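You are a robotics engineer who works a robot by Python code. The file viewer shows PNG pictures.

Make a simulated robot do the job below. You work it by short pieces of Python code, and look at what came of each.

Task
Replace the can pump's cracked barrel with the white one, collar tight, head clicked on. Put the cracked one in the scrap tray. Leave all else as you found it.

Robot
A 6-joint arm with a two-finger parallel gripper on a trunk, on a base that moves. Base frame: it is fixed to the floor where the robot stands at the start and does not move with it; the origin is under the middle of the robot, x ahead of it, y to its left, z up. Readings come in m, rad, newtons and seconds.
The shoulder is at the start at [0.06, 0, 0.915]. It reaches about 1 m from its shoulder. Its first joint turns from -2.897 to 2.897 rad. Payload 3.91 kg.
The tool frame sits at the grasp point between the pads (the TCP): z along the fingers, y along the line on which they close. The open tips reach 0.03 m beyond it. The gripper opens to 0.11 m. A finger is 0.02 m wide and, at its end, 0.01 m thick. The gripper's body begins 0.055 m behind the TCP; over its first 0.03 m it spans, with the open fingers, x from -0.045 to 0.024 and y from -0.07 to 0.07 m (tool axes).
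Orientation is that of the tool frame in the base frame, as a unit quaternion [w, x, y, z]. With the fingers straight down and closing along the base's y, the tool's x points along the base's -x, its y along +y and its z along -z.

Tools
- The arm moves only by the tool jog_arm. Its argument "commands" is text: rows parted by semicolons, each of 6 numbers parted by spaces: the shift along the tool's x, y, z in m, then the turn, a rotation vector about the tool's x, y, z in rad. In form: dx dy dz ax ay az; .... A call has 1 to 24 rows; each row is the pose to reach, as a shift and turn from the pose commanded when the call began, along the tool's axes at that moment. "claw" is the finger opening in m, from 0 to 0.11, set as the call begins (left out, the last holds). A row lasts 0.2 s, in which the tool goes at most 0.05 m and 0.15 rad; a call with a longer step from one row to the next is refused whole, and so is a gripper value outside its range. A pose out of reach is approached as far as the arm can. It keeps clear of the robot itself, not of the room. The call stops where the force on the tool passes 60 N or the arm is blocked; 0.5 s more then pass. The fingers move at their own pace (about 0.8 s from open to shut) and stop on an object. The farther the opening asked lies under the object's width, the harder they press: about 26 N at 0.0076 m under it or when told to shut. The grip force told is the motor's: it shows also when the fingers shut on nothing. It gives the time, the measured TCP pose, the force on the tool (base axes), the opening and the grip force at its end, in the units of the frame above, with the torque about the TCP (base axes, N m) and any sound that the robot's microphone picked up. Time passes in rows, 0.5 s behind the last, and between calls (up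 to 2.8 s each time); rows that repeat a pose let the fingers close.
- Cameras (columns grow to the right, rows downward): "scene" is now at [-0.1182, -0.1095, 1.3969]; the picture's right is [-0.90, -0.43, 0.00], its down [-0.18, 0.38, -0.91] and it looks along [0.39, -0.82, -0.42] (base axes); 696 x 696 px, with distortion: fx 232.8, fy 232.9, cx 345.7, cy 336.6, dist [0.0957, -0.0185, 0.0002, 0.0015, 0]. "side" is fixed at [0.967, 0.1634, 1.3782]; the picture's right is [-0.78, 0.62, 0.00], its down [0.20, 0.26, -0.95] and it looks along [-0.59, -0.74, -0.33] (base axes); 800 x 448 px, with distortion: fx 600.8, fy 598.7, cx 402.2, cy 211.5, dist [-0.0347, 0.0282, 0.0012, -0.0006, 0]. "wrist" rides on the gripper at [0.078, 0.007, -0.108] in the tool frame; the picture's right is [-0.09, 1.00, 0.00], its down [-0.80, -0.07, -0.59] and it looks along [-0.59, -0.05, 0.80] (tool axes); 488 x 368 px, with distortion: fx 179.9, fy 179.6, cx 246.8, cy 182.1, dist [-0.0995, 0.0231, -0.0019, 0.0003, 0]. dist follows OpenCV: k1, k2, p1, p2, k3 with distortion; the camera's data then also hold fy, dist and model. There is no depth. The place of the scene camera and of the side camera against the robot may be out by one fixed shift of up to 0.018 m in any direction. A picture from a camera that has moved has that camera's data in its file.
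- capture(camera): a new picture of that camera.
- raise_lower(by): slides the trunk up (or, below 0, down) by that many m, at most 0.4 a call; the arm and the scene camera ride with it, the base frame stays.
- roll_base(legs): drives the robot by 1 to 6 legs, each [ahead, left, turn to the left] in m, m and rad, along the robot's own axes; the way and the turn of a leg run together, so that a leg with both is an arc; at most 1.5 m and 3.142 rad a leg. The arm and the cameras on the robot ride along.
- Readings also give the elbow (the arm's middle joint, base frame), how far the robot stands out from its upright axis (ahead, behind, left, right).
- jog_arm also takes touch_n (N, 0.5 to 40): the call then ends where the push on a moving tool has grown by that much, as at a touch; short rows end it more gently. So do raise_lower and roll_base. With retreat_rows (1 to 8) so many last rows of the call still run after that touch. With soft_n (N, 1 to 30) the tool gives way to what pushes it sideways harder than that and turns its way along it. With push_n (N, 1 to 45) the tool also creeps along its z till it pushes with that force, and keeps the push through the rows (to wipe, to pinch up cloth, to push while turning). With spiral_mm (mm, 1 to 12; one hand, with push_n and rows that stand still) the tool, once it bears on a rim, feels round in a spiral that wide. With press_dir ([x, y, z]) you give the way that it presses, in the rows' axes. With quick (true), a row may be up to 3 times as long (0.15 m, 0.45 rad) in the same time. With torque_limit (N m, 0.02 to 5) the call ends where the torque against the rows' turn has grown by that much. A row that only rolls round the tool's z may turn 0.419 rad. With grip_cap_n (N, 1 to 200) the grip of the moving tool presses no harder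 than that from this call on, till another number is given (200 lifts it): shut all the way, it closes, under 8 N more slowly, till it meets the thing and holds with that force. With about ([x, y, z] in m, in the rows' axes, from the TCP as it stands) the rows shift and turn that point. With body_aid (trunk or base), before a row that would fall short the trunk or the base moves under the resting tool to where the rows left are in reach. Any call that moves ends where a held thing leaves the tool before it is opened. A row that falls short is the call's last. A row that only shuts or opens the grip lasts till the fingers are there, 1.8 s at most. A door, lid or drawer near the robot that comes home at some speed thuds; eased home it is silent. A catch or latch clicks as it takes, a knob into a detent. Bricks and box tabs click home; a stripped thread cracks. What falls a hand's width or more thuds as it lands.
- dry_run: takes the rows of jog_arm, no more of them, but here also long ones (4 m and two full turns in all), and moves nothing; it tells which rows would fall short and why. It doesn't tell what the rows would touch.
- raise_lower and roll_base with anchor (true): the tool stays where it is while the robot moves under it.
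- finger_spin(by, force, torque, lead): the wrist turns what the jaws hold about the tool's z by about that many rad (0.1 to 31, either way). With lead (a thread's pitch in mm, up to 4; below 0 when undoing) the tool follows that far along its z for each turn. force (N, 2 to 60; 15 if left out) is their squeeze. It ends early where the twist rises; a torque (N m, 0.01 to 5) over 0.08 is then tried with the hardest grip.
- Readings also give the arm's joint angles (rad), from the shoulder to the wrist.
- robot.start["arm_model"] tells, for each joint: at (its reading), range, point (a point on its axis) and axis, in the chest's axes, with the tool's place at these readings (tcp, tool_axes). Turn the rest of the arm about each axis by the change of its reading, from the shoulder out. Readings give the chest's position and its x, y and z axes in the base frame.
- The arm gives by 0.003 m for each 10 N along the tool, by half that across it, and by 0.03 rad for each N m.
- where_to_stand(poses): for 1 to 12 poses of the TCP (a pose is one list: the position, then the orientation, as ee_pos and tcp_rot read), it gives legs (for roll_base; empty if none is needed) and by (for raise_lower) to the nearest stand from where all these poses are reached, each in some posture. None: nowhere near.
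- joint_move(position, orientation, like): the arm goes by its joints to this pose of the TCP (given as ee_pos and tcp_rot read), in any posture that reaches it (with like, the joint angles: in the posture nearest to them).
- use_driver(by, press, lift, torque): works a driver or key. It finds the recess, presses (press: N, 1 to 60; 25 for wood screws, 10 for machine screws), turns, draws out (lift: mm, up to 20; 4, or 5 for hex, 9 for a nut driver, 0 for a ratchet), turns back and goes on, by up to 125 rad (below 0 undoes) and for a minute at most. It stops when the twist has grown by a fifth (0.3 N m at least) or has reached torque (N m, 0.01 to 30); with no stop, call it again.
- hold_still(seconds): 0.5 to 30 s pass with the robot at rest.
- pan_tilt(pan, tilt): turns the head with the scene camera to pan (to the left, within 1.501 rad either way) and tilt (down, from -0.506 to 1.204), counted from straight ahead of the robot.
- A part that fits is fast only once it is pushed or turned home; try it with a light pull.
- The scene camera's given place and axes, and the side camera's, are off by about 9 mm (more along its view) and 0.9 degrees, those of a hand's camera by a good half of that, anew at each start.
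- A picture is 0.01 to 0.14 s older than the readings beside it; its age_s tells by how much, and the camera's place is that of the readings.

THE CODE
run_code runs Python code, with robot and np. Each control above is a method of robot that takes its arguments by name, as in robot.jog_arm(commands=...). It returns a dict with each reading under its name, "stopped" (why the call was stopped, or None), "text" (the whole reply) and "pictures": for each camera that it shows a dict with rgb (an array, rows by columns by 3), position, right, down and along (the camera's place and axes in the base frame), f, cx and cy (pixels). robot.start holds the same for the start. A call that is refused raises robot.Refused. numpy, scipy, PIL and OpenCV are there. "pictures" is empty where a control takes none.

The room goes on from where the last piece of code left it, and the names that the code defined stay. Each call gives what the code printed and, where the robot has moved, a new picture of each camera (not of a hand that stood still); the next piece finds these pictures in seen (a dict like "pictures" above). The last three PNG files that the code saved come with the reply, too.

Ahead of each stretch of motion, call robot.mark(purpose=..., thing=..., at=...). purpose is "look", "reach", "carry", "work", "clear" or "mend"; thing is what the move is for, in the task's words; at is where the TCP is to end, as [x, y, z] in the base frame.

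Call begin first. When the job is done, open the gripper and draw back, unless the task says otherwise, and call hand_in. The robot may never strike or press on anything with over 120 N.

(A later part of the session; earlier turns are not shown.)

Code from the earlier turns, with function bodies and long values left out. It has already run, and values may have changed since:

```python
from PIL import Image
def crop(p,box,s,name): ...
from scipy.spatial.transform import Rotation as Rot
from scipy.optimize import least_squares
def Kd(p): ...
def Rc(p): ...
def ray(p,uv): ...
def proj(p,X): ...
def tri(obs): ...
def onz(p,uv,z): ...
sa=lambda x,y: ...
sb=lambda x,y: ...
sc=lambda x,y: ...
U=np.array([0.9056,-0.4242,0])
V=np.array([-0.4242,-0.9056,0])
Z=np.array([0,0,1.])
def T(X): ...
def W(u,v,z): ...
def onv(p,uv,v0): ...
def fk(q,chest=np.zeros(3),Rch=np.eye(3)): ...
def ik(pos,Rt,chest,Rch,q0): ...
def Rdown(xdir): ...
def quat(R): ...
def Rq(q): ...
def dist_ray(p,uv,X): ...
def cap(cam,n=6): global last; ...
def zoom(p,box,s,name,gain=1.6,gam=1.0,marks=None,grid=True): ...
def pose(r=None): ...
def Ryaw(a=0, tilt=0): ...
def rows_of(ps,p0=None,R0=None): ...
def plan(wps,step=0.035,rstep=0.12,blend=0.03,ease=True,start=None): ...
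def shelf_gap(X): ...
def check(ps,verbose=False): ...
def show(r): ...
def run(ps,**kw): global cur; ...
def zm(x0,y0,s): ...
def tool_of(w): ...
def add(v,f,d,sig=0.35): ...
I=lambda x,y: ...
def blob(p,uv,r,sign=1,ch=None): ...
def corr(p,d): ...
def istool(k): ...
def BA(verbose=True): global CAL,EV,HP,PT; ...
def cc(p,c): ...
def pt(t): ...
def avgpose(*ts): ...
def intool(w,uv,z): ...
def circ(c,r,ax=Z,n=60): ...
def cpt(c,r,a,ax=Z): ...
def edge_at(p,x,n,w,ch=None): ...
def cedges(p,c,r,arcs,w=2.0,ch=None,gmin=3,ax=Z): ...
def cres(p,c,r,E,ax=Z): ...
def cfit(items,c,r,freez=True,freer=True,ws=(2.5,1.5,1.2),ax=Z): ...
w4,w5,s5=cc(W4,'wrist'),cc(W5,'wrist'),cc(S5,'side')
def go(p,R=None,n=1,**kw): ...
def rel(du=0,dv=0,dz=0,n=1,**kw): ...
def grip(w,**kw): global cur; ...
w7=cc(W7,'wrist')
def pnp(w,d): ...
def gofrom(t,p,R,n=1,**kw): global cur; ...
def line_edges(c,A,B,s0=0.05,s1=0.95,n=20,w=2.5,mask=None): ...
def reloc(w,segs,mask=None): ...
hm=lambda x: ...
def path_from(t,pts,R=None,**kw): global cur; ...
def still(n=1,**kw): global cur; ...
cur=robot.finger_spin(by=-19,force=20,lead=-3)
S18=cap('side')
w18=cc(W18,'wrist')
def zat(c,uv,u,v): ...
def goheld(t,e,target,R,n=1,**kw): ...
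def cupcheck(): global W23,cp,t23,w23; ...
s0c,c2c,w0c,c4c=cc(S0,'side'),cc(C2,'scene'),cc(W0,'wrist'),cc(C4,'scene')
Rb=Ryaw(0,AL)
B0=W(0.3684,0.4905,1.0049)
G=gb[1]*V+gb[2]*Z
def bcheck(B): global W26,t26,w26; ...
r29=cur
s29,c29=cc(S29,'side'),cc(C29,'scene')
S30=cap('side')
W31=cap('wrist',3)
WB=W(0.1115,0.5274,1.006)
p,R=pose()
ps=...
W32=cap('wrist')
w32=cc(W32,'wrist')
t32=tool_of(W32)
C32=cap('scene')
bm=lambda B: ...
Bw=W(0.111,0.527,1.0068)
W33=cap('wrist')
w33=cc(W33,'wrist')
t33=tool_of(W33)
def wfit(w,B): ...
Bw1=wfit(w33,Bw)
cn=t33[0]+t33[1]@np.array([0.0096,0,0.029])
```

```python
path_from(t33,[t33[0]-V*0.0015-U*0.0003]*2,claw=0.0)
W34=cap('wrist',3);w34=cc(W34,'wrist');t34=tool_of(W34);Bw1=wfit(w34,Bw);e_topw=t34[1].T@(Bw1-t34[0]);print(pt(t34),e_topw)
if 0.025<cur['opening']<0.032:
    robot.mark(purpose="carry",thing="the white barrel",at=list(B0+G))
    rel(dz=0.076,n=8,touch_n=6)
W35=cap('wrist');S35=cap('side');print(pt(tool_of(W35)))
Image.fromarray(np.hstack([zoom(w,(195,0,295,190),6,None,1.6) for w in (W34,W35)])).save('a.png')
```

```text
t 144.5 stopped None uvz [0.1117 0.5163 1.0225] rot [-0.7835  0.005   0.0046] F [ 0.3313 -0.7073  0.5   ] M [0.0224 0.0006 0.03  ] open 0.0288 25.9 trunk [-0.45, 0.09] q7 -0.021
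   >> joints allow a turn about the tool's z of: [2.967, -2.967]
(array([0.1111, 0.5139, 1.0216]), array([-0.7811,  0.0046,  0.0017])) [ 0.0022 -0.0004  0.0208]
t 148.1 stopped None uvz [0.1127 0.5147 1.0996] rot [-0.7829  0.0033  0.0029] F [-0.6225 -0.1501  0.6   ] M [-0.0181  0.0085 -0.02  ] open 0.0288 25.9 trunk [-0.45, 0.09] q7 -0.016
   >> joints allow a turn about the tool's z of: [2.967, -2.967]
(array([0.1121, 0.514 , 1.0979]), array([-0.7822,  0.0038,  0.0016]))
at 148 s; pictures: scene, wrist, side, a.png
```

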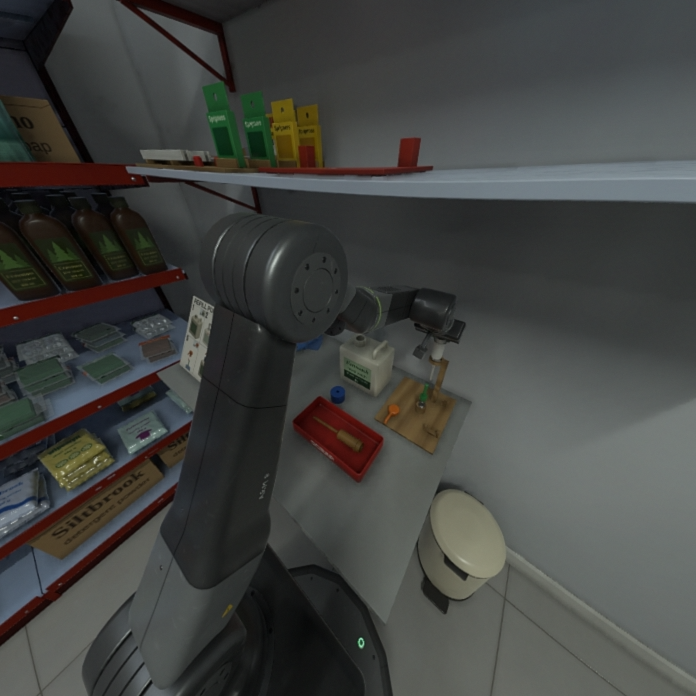

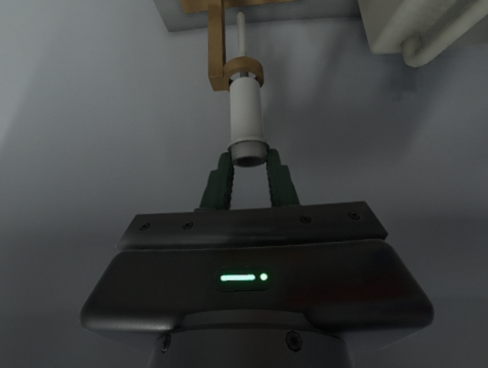

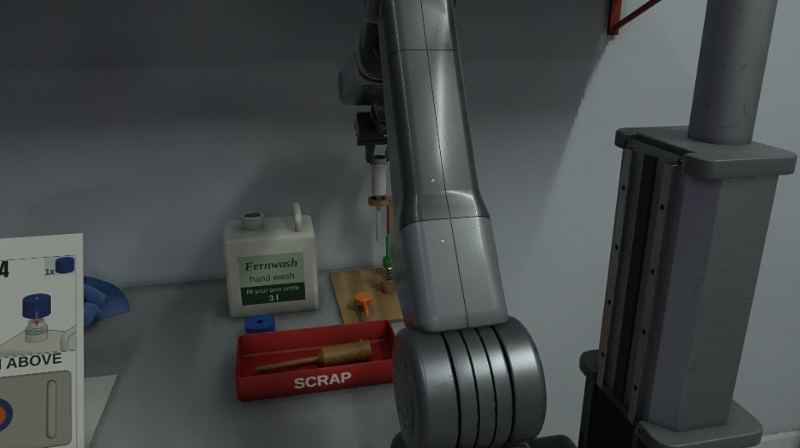

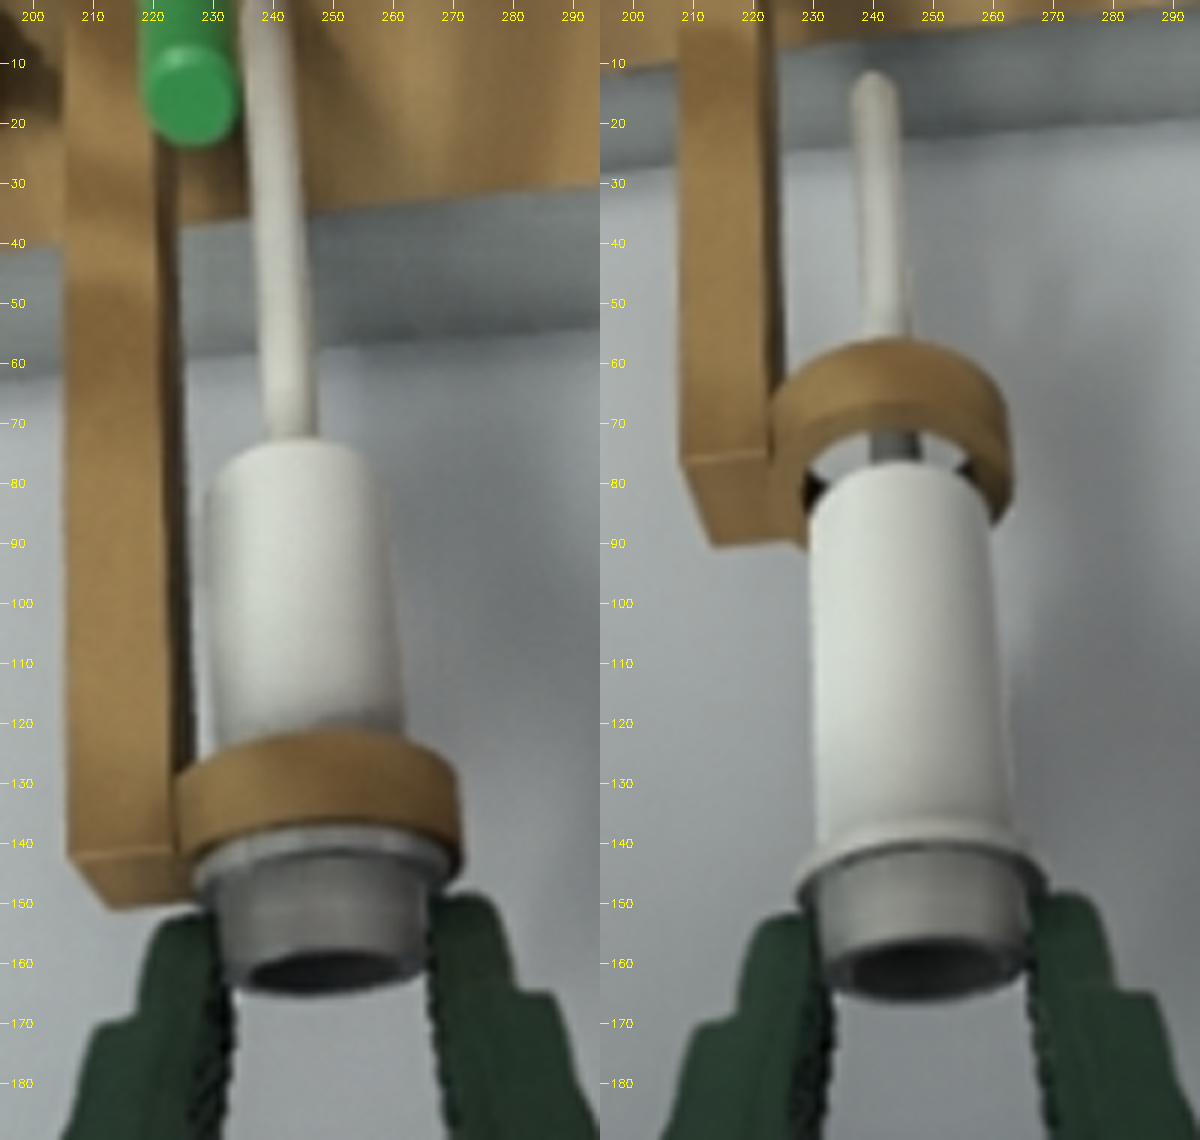

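```python
C35=cap('scene');W35=cap('wrist');S35=cap('side');w35=cc(W35,'wrist');t35=tool_of(W35)
Image.fromarray(np.hstack([zoom(c,(365,325,475,465),7,None,1.8) for c in (C32,C35)])).save('a.png')
Image.fromarray(np.hstack([zoom(c,(320,140,410,330),6,None,2.2) for c in (S30,S35)])).save('b.png')
rg,_=cfit([(w35,[(-150,10)])],W(0.1115,0.54,0.977),0.0205,False,True,ws=(4,2,1.2))
rg0,_=cfit([(w34,[(-150,-10)])],W(0.1115,0.527,0.977),0.0205,False,True,ws=(4,2,1.2))
def bmodel(t,et,ang,yaw=0):
    d=t[1]@np.array([np.sin(ang),yaw,np.cos(ang)]);B=t[0]+t[1]@et
    return B,d,np.vstack([circ(B+d*s,r,-d,n) for s,r,n in [(0,0.0145,24),(0,0.0116,20),(0.0122,0.0188,24),(0.015,0.0188,24),(0.0785,0.0145,24),(0.189,0.0037,10)]])
zoom(W35,(195,0,295,190),6,'c.png',1.6,marks=proj(w35,bmodel(t35,e_topw,np.radians(35))[2]))
```

```text
circle [0.1106 0.5416 0.977 ] r 0.0215 rms 0.23 [22]
circle [0.1106 0.5291 0.977 ] r 0.0221 rms 0.17 [22]
at 148 s; pictures: a.png, b.png, c.png
```

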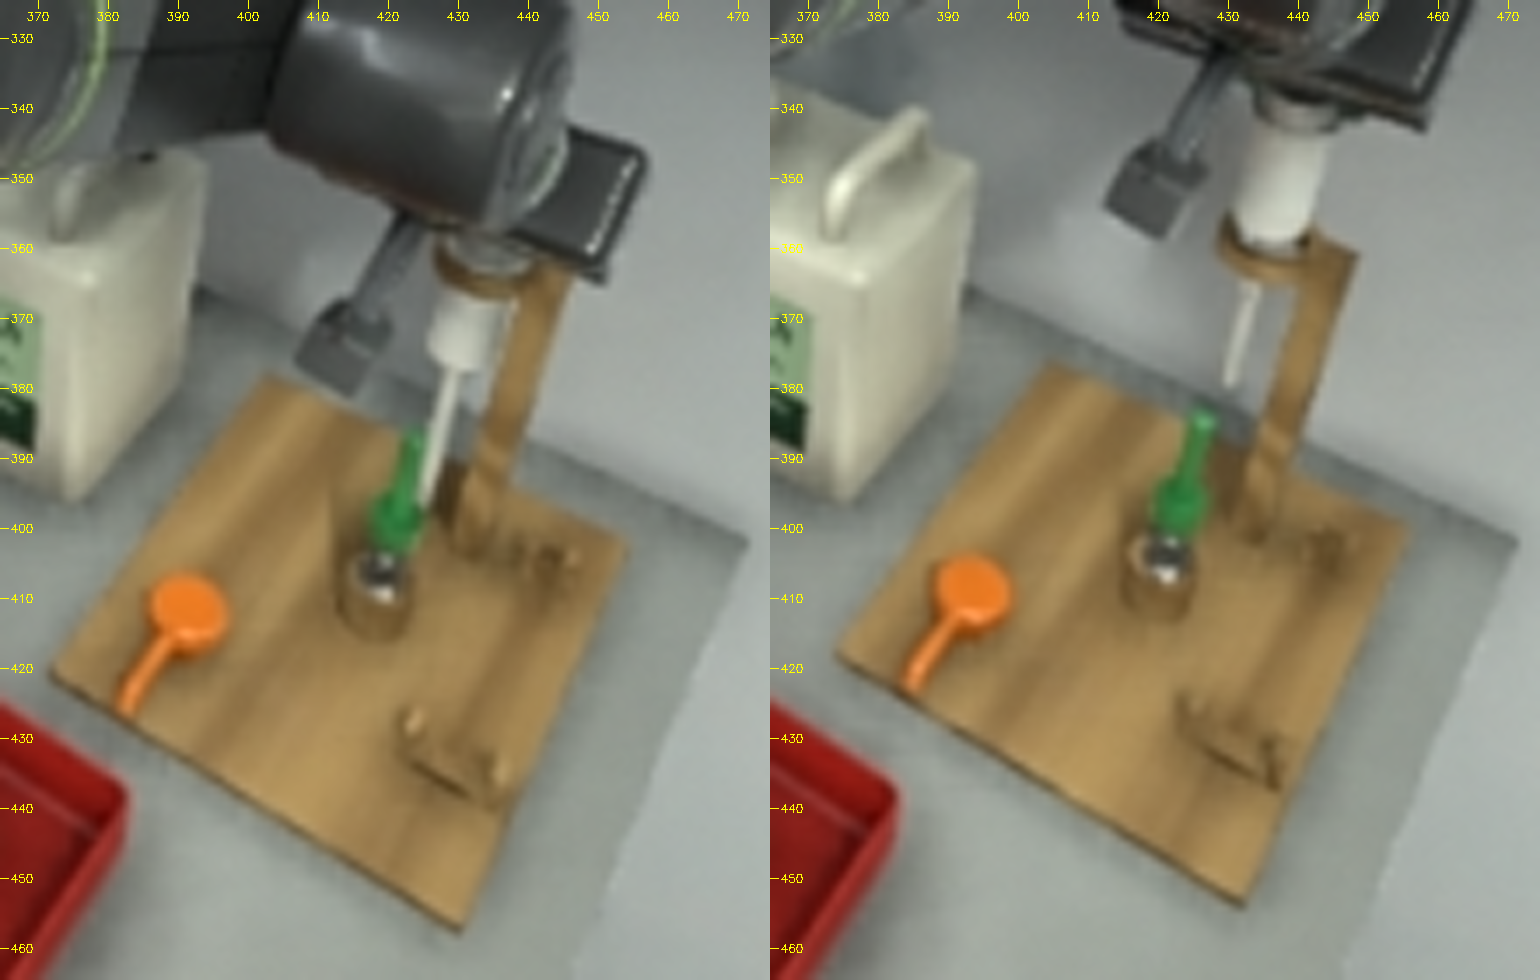

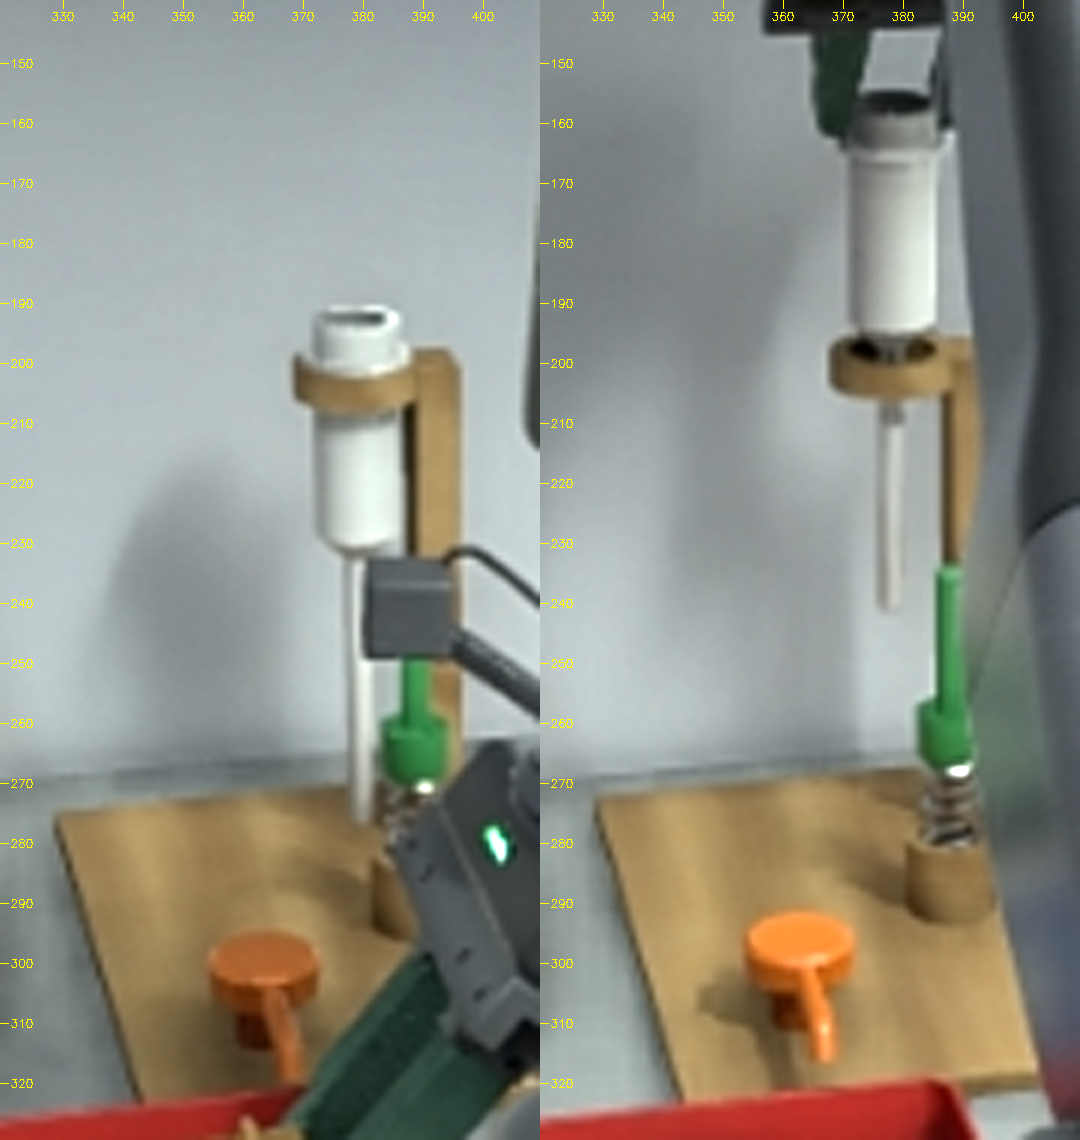

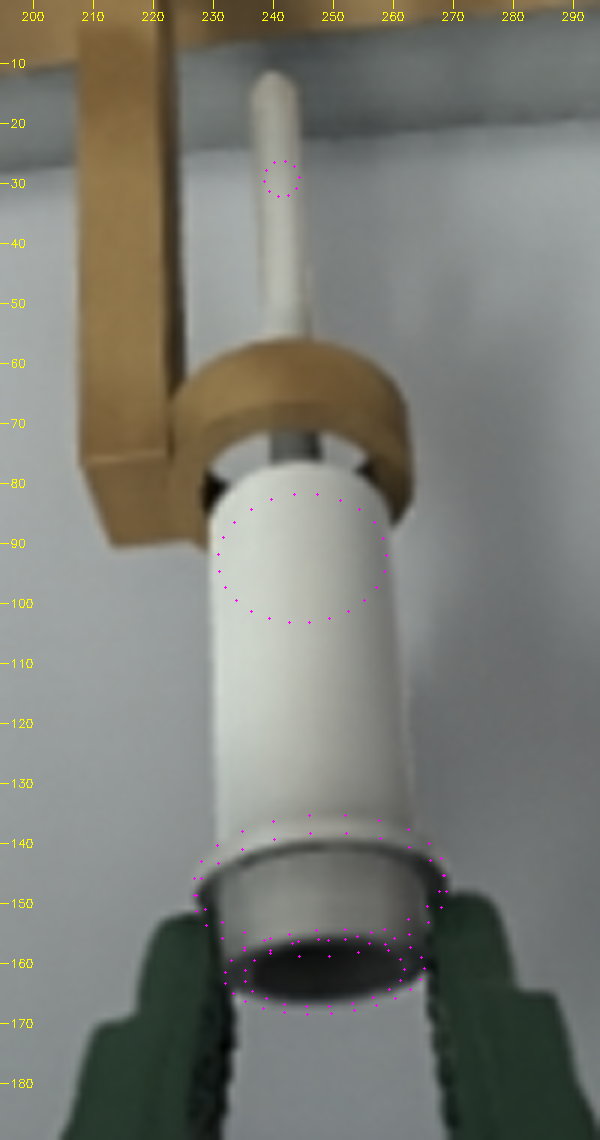

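```python
s35,c35=cc(S35,'side'),cc(C35,'scene')
tipw,e=tri([(w35,(240.2,14.7)),(s35,zm(320,140,6)(889-540,607)),(c35,zm(365,325,7)(1229-770,382))]);print(T(tipw),e)
def bfit(w,t,x0):
    x=np.array(x0,float)
    def geo(x): 
        d=t[1]@np.array([np.sin(x[2]),x[3],np.cos(x[2])]);B=t[0]+t[1]@(e_topw+np.array([0.8*x[0],x[1],0.6*x[0]])*1e-3);return B,d
    parts=[(0,0.0116,[(0,354)]),(0.0785,0.0145,[(-160,-115),(-65,-20)]),(0.189,0.0037,[(-170,-10)])]
    for ww in (3,1.5):
        B,d=geo(x);Es=[cedges(w,B+d*s,r,a,ww,ax=-d) for s,r,a in parts]
        def f(x):
            B,d=geo(x);return np.concatenate([cres(w,B+d*s,r,E,-d) for (s,r,a),E in zip(parts,Es) if len(E)])
        s_=least_squares(f,x,loss='soft_l1',f_scale=.3,x_scale=[1,1,.01,.01]);x=s_.x
    B,d=geo(x);print('ang',np.degrees(x[2:]),x[:2],'rms',np.sqrt((s_.fun**2).mean()).round(2),'top',T(B),'tip',T(B+d*0.189));return x,t[1].T@(B-t[0]),t[1].T@d
xb,eB,eD=bfit(w35,t35,[0,0,np.radians(39.7),0])
_,_,pp=fk(r29['joint angles'],np.array(r29['chest position']),np.array(r29['chest axes']).T);wc=T(pp[5]);print('wrist',wc,'top seen',zat(c29,(331,215.5),wc[0]-0.02,wc[1]),'shelf',T(onv(c29,(331,192.5),0.23)))
d=t35[1]@eD;B=t35[0]+t35[1]@eB;print('axis at ring',T(B+d*(0.984-B[2])/d[2]))
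```

```text
[0.1122 0.5421 0.8936] [0.0005 0.0003 0.0007]
ang [40.0579 -0.253 ] [0.3102 0.9615] rms 0.65 top [0.1127 0.5271 1.0813] tip [0.1125 0.5428 0.893 ]
wrist [0.3674 0.3356 1.3564] top seen [0.3519 0.3319 1.4037] shelf [0.2657 0.23   1.453 ]
axis at ring [0.1126 0.5352 0.984 ]
at 148 s; pictures: none, as the robot has not moved
```

```python
Rw=Ryaw(0,xb[2])
hp=lambda u,v,ztop,R=None:W(u,v,ztop)-(Rw if R is None else R)@eB
ps=plan([(hp(0.1118,0.5395,1.19),Rw),(hp(0.1118,0.540,1.204),Rw),(hp(0.3685,0.4903,1.204),Rw)],step=0.025,blend=0.007)
check(ps)
for a,R in ps: print(T(a+R@(eB+eD*0.189)))
run(ps)
W36=cap('wrist');S36=cap('side');C36=cap('scene');w36=cc(W36,'wrist');t36=avgpose(tool_of(W36),pose());s36,c36=cc(S36,'side'),cc(C36,'scene')
xb,eB,eD=bfit(w36,tool_of(W36),xb)
mk=[t36[0]+t36[1]@(eB+eD*s) for s in (0,0.0785,0.189)]
zoom(S36,(205,70,290,240),7,'b.png',2.0,marks=proj(s36,mk))
zoom(C36,(290,180,400,355),7,'c.png',1.8,marks=proj(c36,mk))
zoom(W36,(195,0,295,190),6,'a.png',1.6)
```

```text
rows 17 shelf gap 0.006 ik err 0.0 q end [ 1.0927  0.6021  0.      0.999  -0.3604  0.9238  0.5771]
[0.1127 0.5432 0.9063]
[0.1122 0.5423 0.9297]
[0.1118 0.5414 0.9532]
[0.1114 0.5405 0.9767]
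[0.111  0.5394 1.0003]
[0.1201 0.5383 1.015 ]
[0.1437 0.5337 1.015 ]
[0.1672 0.5291 1.015 ]
[0.1908 0.5246 1.015 ]
[0.2144 0.52   1.015 ]
[0.238  0.5154 1.015 ]
[0.2616 0.5109 1.015 ]
[0.2851 0.5063 1.015 ]
[0.3087 0.5017 1.015 ]
[0.3323 0.4972 1.015 ]
[0.3559 0.4926 1.015 ]
[0.3677 0.4903 1.015 ]
t 152.9 stopped None uvz [0.3703 0.4774 1.2182] rot [-0.6965 -0.0076  0.0013] F [ 0.3141 -0.0367 -0.5   ] M [ 0.0181 -0.0085  0.01  ] open 0.0288 26.3 trunk [-0.45, 0.09] q7 0.588
   >> joints allow a turn about the tool's z of: [2.443, -3.491]
ang [39.6785 -0.6834] [1.118  1.2182] rms 0.62 top [0.3704 0.4896 1.1979] tip [0.3672 0.4906 1.0089]
at 153 s; pictures: scene, wrist, side, b.png, c.png, a.png
```

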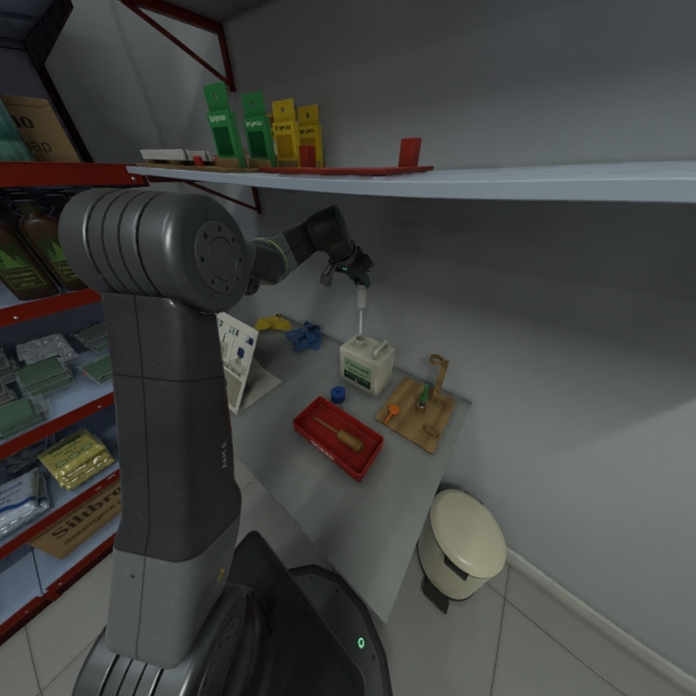

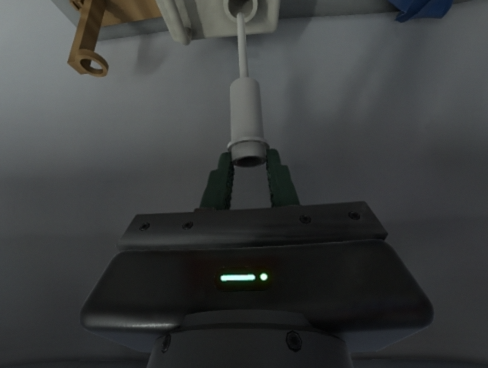

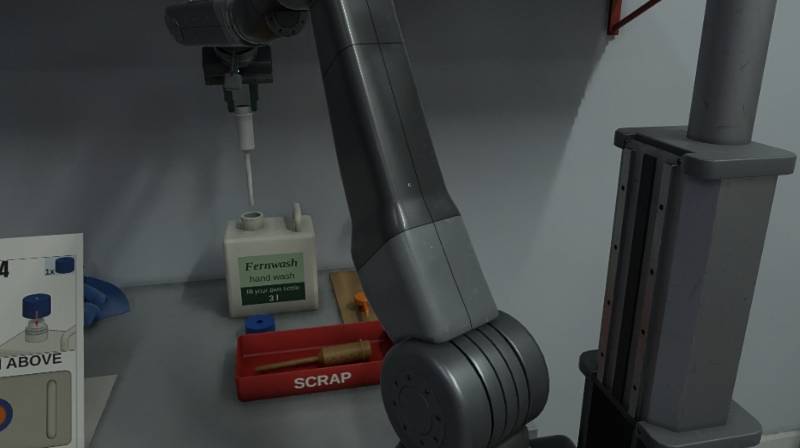

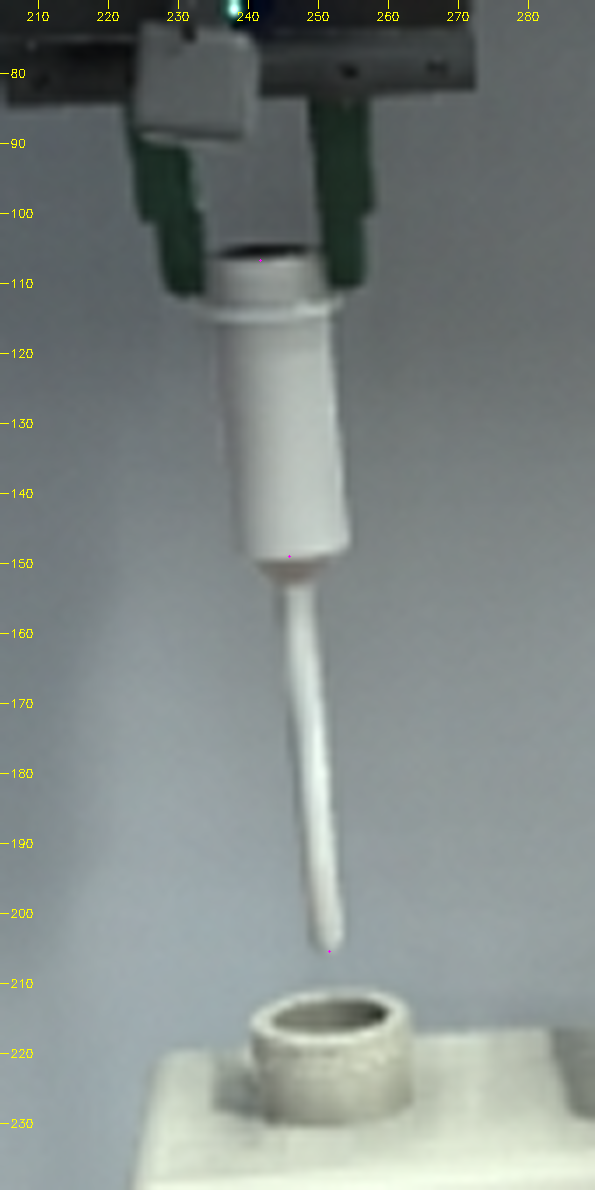

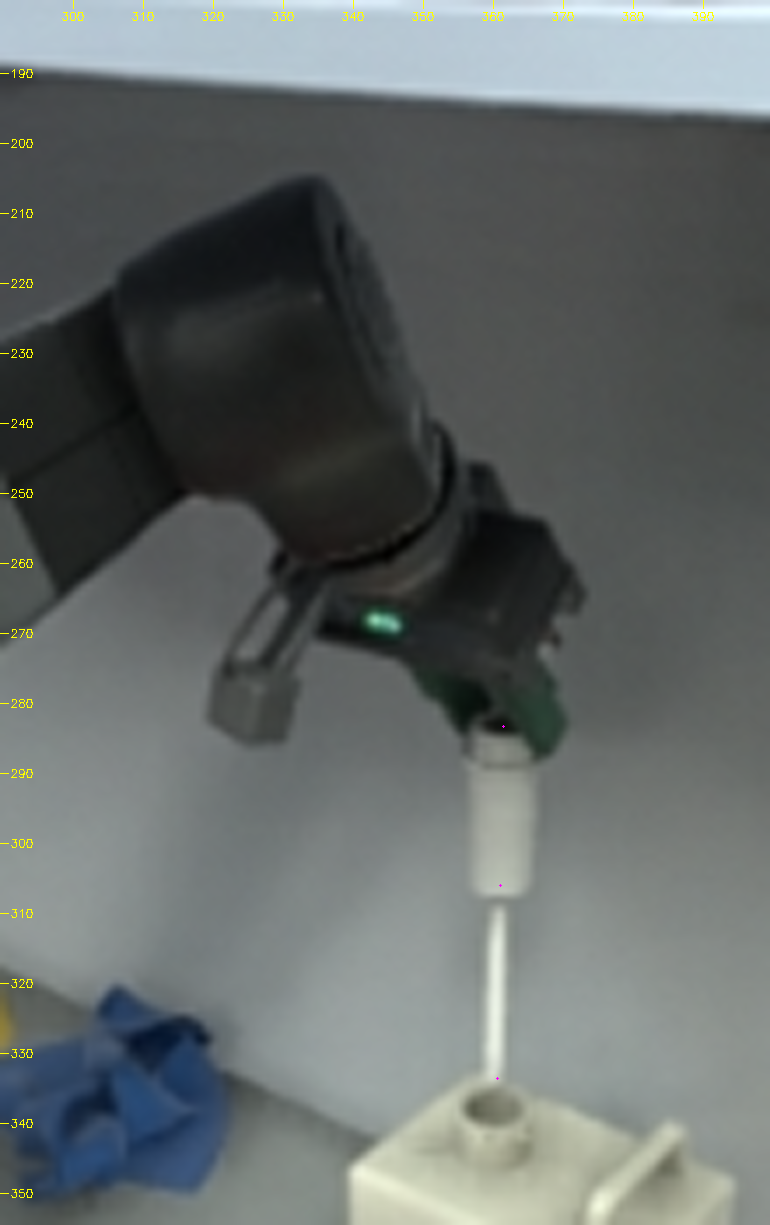

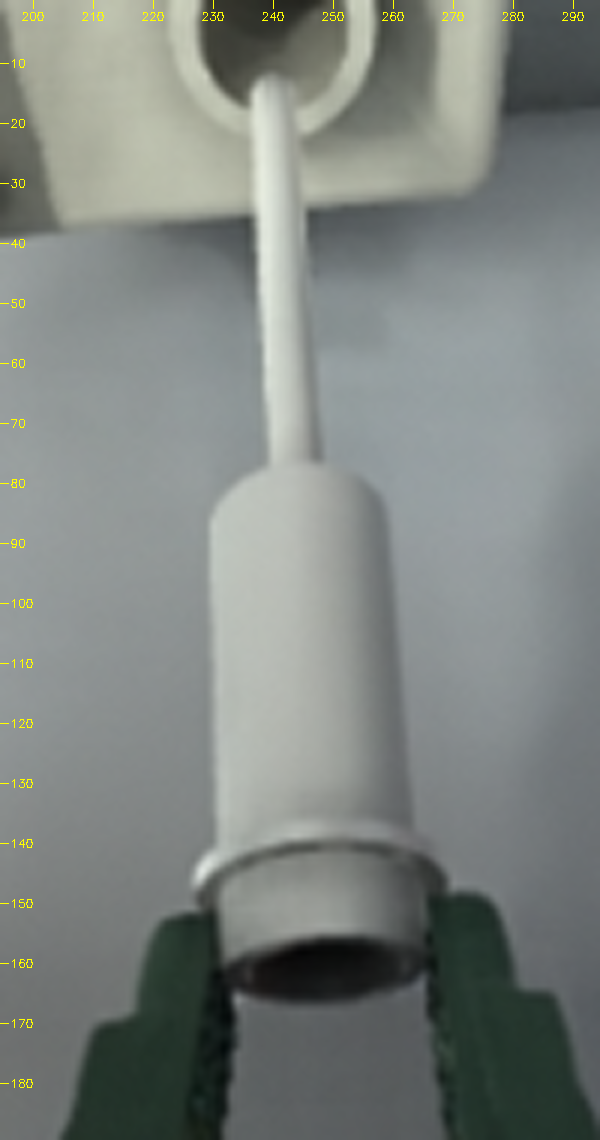

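```python
Rw=Rot.from_rotvec(V*0.003).as_matrix()@Ryaw(0,np.radians(39.9))
e_bb=eB+eD*0.0785
tgt=W(0.3685,0.4903,1.004)-Rw@e_bb
ps=plan([(tgt,Rw)],step=0.022,start=t36);cur=robot.jog_arm(commands=rows_of(ps,*t36));show(cur)
W37=cap('wrist');S37=cap('side');C37=cap('scene');w37=cc(W37,'wrist');t37=tool_of(W37);s37,c37=cc(S37,'side'),cc(C37,'scene');print(pt(t37))
nk,nr=cfit([(w37,[(-190,10)],[1,1,1])],W(0.3685,0.4903,0.9906),0.0155,False)
print('body bottom',T(t37[0]+t37[1]@e_bb))
zoom(W37,(210,45,280,115),14,'a.png',1.6,marks=proj(w37,np.vstack([circ(nk,nr,n=30),circ(t37[0]+t37[1]@e_bb,0.0145,n=30)])))
zoom(S37,(225,150,280,240),11,'b.png',2.0)
zoom(C37,(335,300,385,355),14,'c.png',1.8)
```

```text
t 154.7 stopped None uvz [0.3698 0.4785 1.1032] rot [-0.6957  0.0026 -0.006 ] F [-0.7016 -0.5548 -0.4   ] M [ 0.0048 -0.0133 -0.01  ] open 0.0288 25.8 trunk [-0.45, 0.09] q7 0.759
   >> joints allow a turn about the tool's z of: [2.269, -3.665]
(array([0.3682, 0.479 , 1.1005]), array([-0.6971,  0.0033, -0.007 ]))
circle [0.3685 0.4891 0.9906] r 0.0153 rms 0.1 [34]
body bottom [0.3686 0.4909 1.0036]
at 155 s; pictures: scene, wrist, side, a.png, b.png, c.png
```

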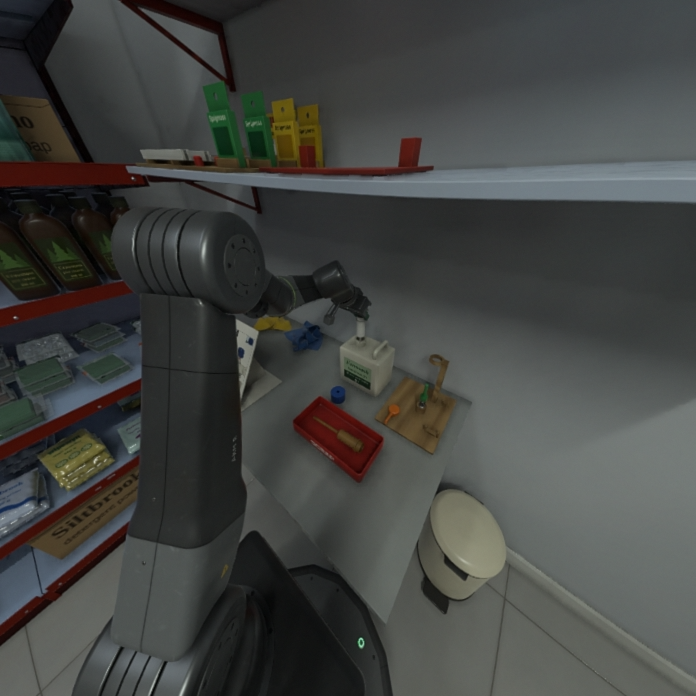

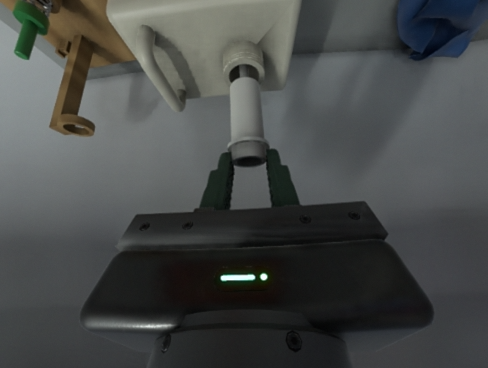

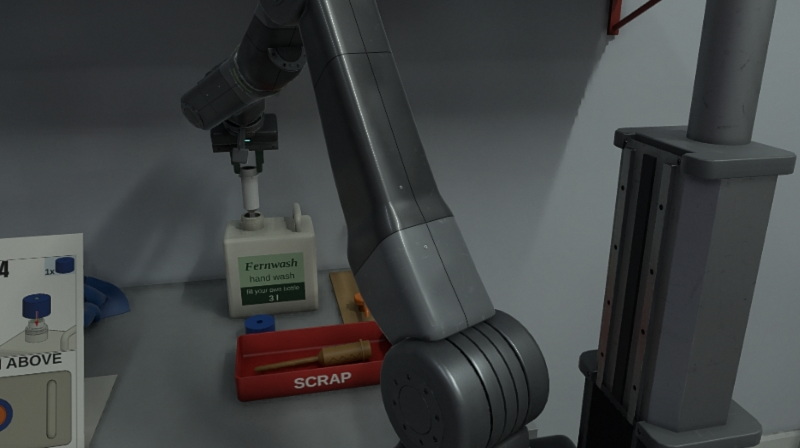

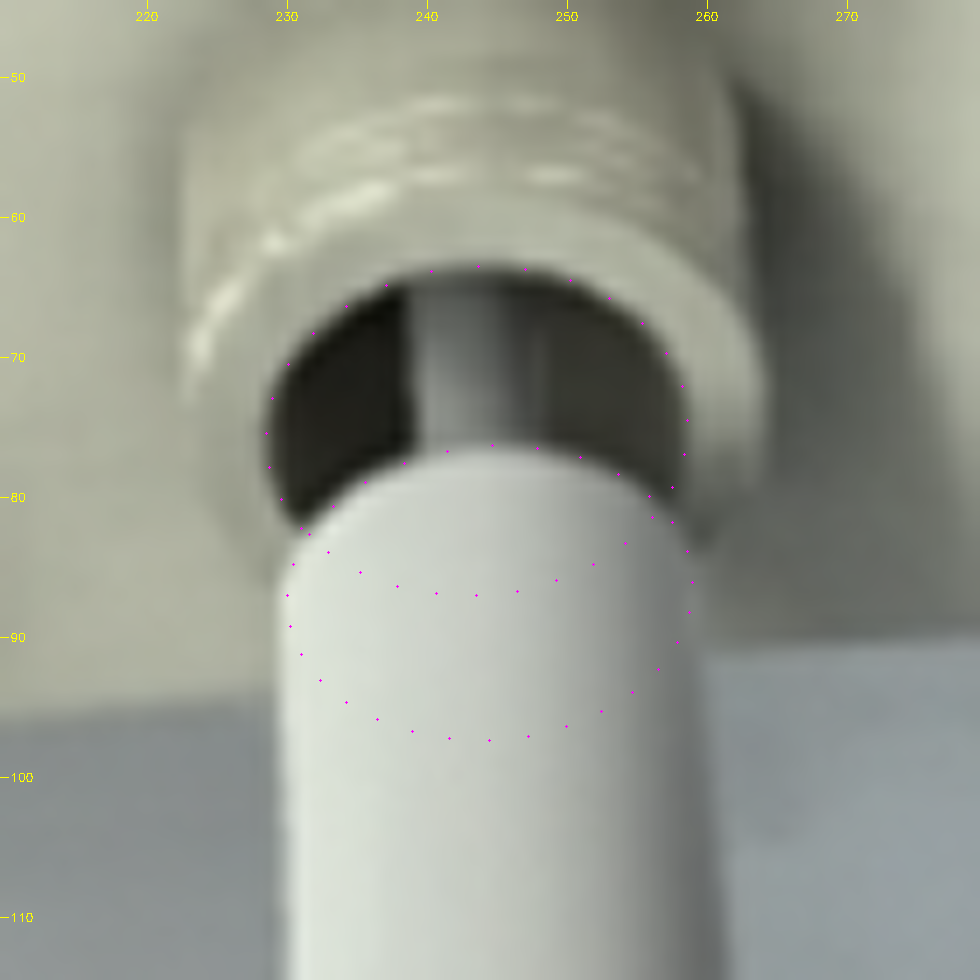

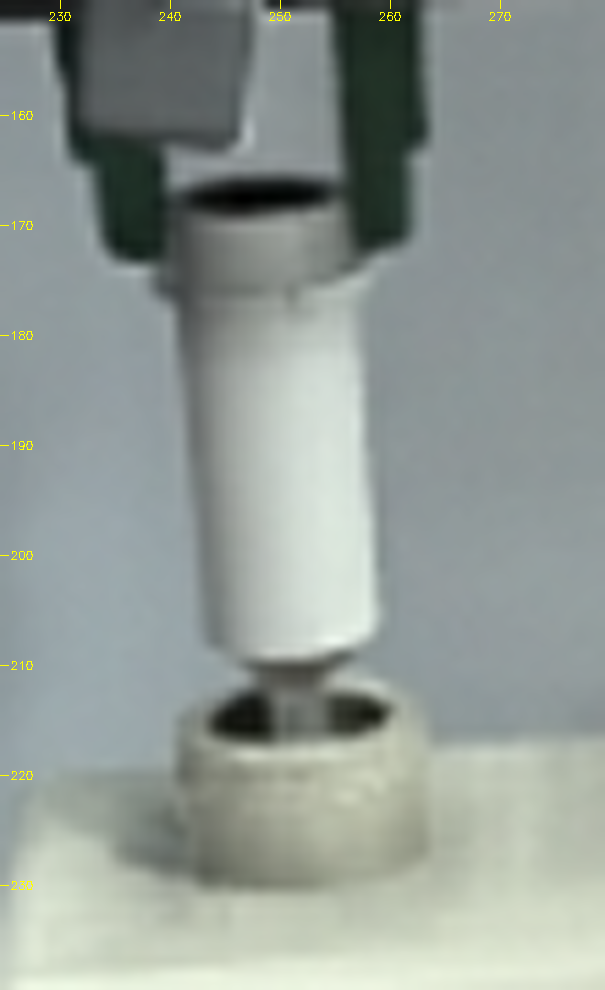

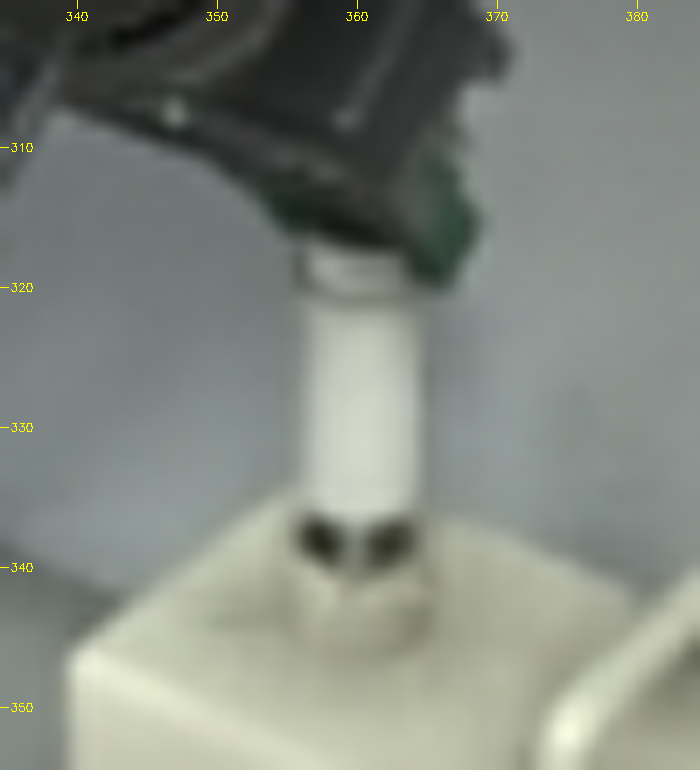

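```python
b=t37[0]-V*0.0007
path_from(t37,[b-Z*d for d in [0.005,0.011,0.018,0.028,0.04,0.052,0.062,0.069,0.074,0.078,0.081,0.084]],touch_n=5)
W38=cap('wrist');S38=cap('side');w38=cc(W38,'wrist');t38=tool_of(W38);print(pt(t38),'top',T(t38[0]+t38[1]@eB))
zoom(W38,(195,90,305,190),9,'a.png',1.6)
zoom(S38,(225,170,280,240),11,'b.png',2.0)
```

```text
t 158.9 stopped stopped in row 12: the force on the tool changed by as much as was asked; the commanded pose now lies on the row's line, as far along as the tool got uvz [0.3681 0.479  1.0229] rot [-0.6969  0.0043 -0.0032] F [ 1.4204  0.439  -0.4   ] M [-0.0314  0.0037  0.02  ] open 0.0288 26.0 trunk [-0.45, 0.09] q7 0.955
   >> joints allow a turn about the tool's z of: [2.094, -3.84]
   >> stopped in row 12: the force on the tool changed by as much as was asked; the commanded pose now lies on the row's line, as far along as the tool got
(array([0.3667, 0.4783, 1.0221]), array([-0.698 ,  0.0043, -0.0052])) top [0.3676 0.4898 1.0037]
at 159 s; pictures: scene, wrist, side, a.png, b.png
```

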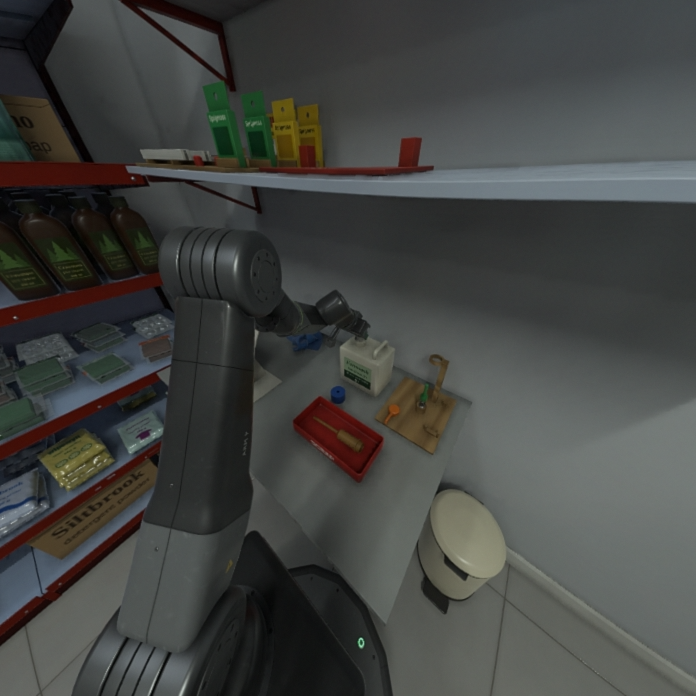

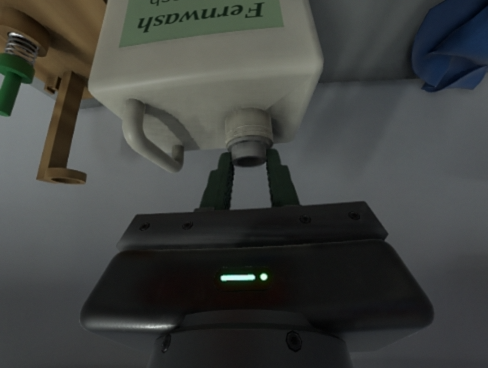

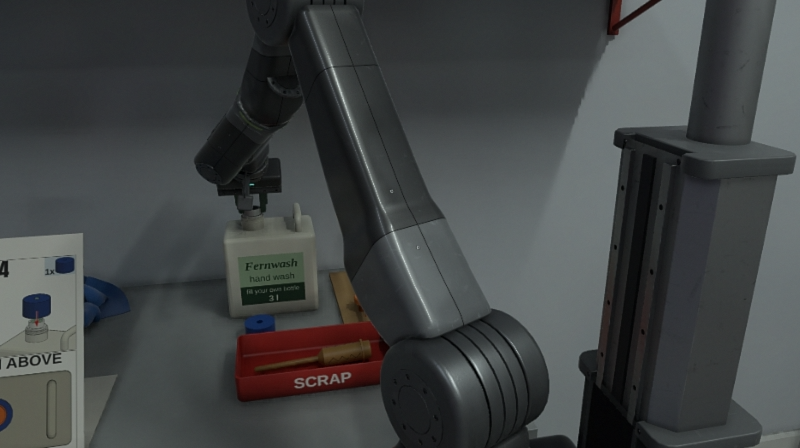

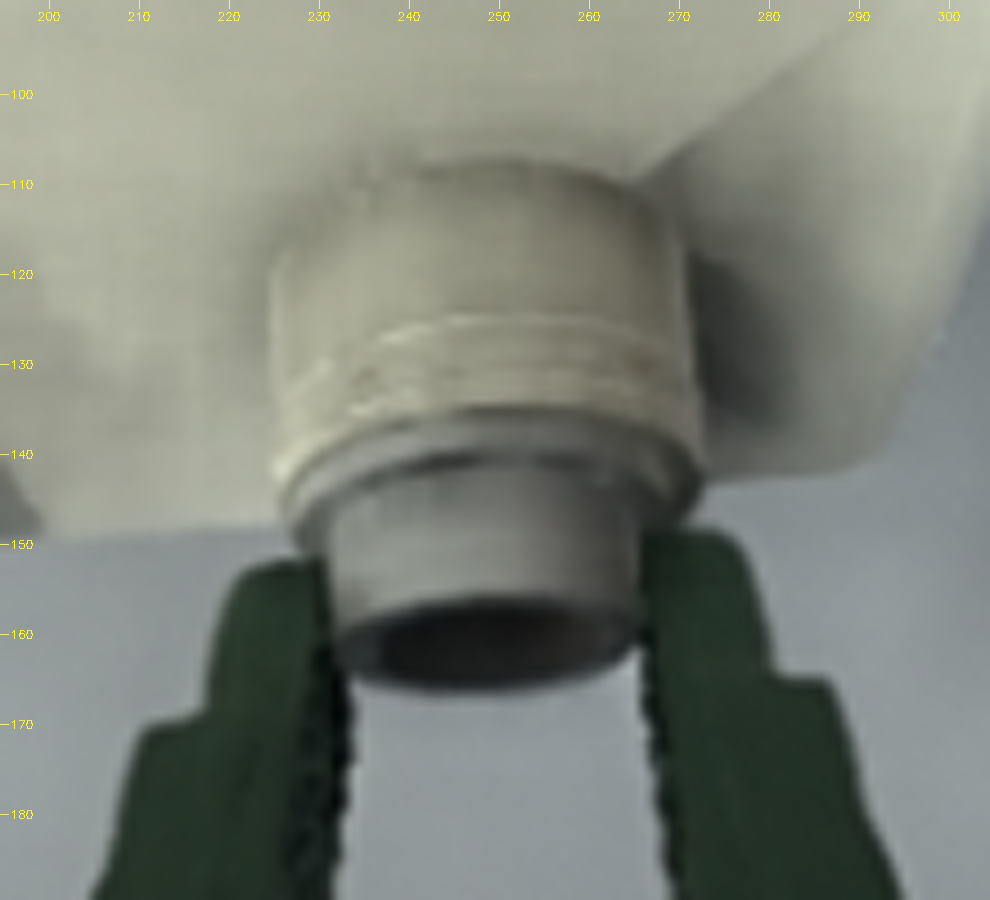

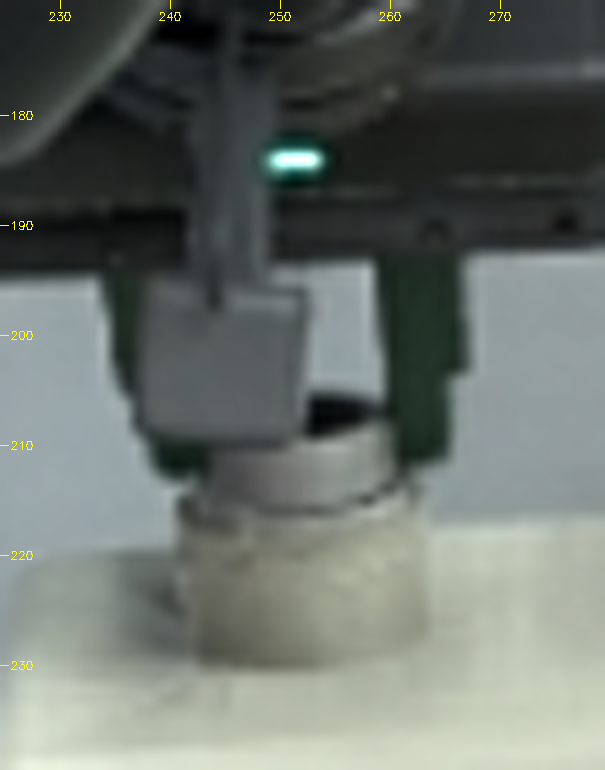

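```python
robot.mark(purpose="clear",thing="the white barrel",at=list(W(0.368,0.46,1.06)))
grip(0.044)
p,R=pose()
robot.mark(purpose="reach",thing="the pump's plunger",at=list(W(0.106,0.471,0.937)))
ps=plan([(W(0.368,0.455,1.065),Rw),(W(0.2,0.46,1.06),Ryaw(0,0.2)),(W(0.106,0.468,1.02),Ryaw()),(W(0.106,0.47,0.958),Ryaw())],step=0.033,rstep=0.09,blend=0.03);check(ps)
run(ps)
W39=cap('wrist');S39=cap('side');C39=cap('scene');w39=cc(W39,'wrist');t39=tool_of(W39);print(pt(t39))
pis,pr=cfit([(w39,[(-200,20)])],W(0.106,0.471,0.884),0.0116,False,False,ws=(4,2,1.2))
st,sr=cfit([(w39,[(0,180)])],W(0.106,0.471,0.9345),0.0048,False,False,ws=(4,2,1.2))
for x in (pis,st): print(t39[1].T@(x-t39[0]))
zoom(W39,(205,100,295,200),10,'a.png',1.6,marks=proj(w39,np.vstack([circ(pis,0.0116,n=24),circ(st,0.0048,n=12)])))
Image.fromarray(np.hstack([zoom(c,(215,175,325,325),6,None,2.0) for c in (S18,S39)])).save('b.png')
```

```text
t 159.7 stopped None uvz [0.3683 0.4803 1.0238] rot [-0.6973  0.0043 -0.0049] F [0.1697 0.3622 0.    ] M [-0.0362  0.017  -0.01  ] open 0.0439 0.1 trunk [-0.45, 0.09] q7 0.949
   >> mean force: [0.94, -0.44, -0.17]
   >> joints allow a turn about the tool's z of: [2.094, -3.84]
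rows 13 shelf gap 0.07 ik err 0.0 q end [ 1.5536  0.9731  0.      0.8993 -0.0001  1.2679 -0.0103]
t 163.4 stopped None uvz [0.1048 0.4701 0.9589] rot [-0.0044 -0.0005  0.0033] F [-0.7612  0.0253 -0.3   ] M [ 0.0272 -0.0127  0.06  ] open 0.0439 0.1 trunk [-0.45, 0.09] q7 -0.017
   >> joints allow a turn about the tool's z of: [2.967, -2.967]
(array([0.1044, 0.4687, 0.9582]), array([-0.0057, -0.0006,  0.0036]))
circle [0.1066 0.4701 0.884 ] r 0.0116 rms 0.47 [30]
circle [0.1065 0.4702 0.9345] r 0.0048 rms 0.31 [31]
[-0.001   0.0023  0.0742]
[-0.0014  0.0021  0.0237]
at 163 s; pictures: scene, wrist, side, a.png, b.png
```

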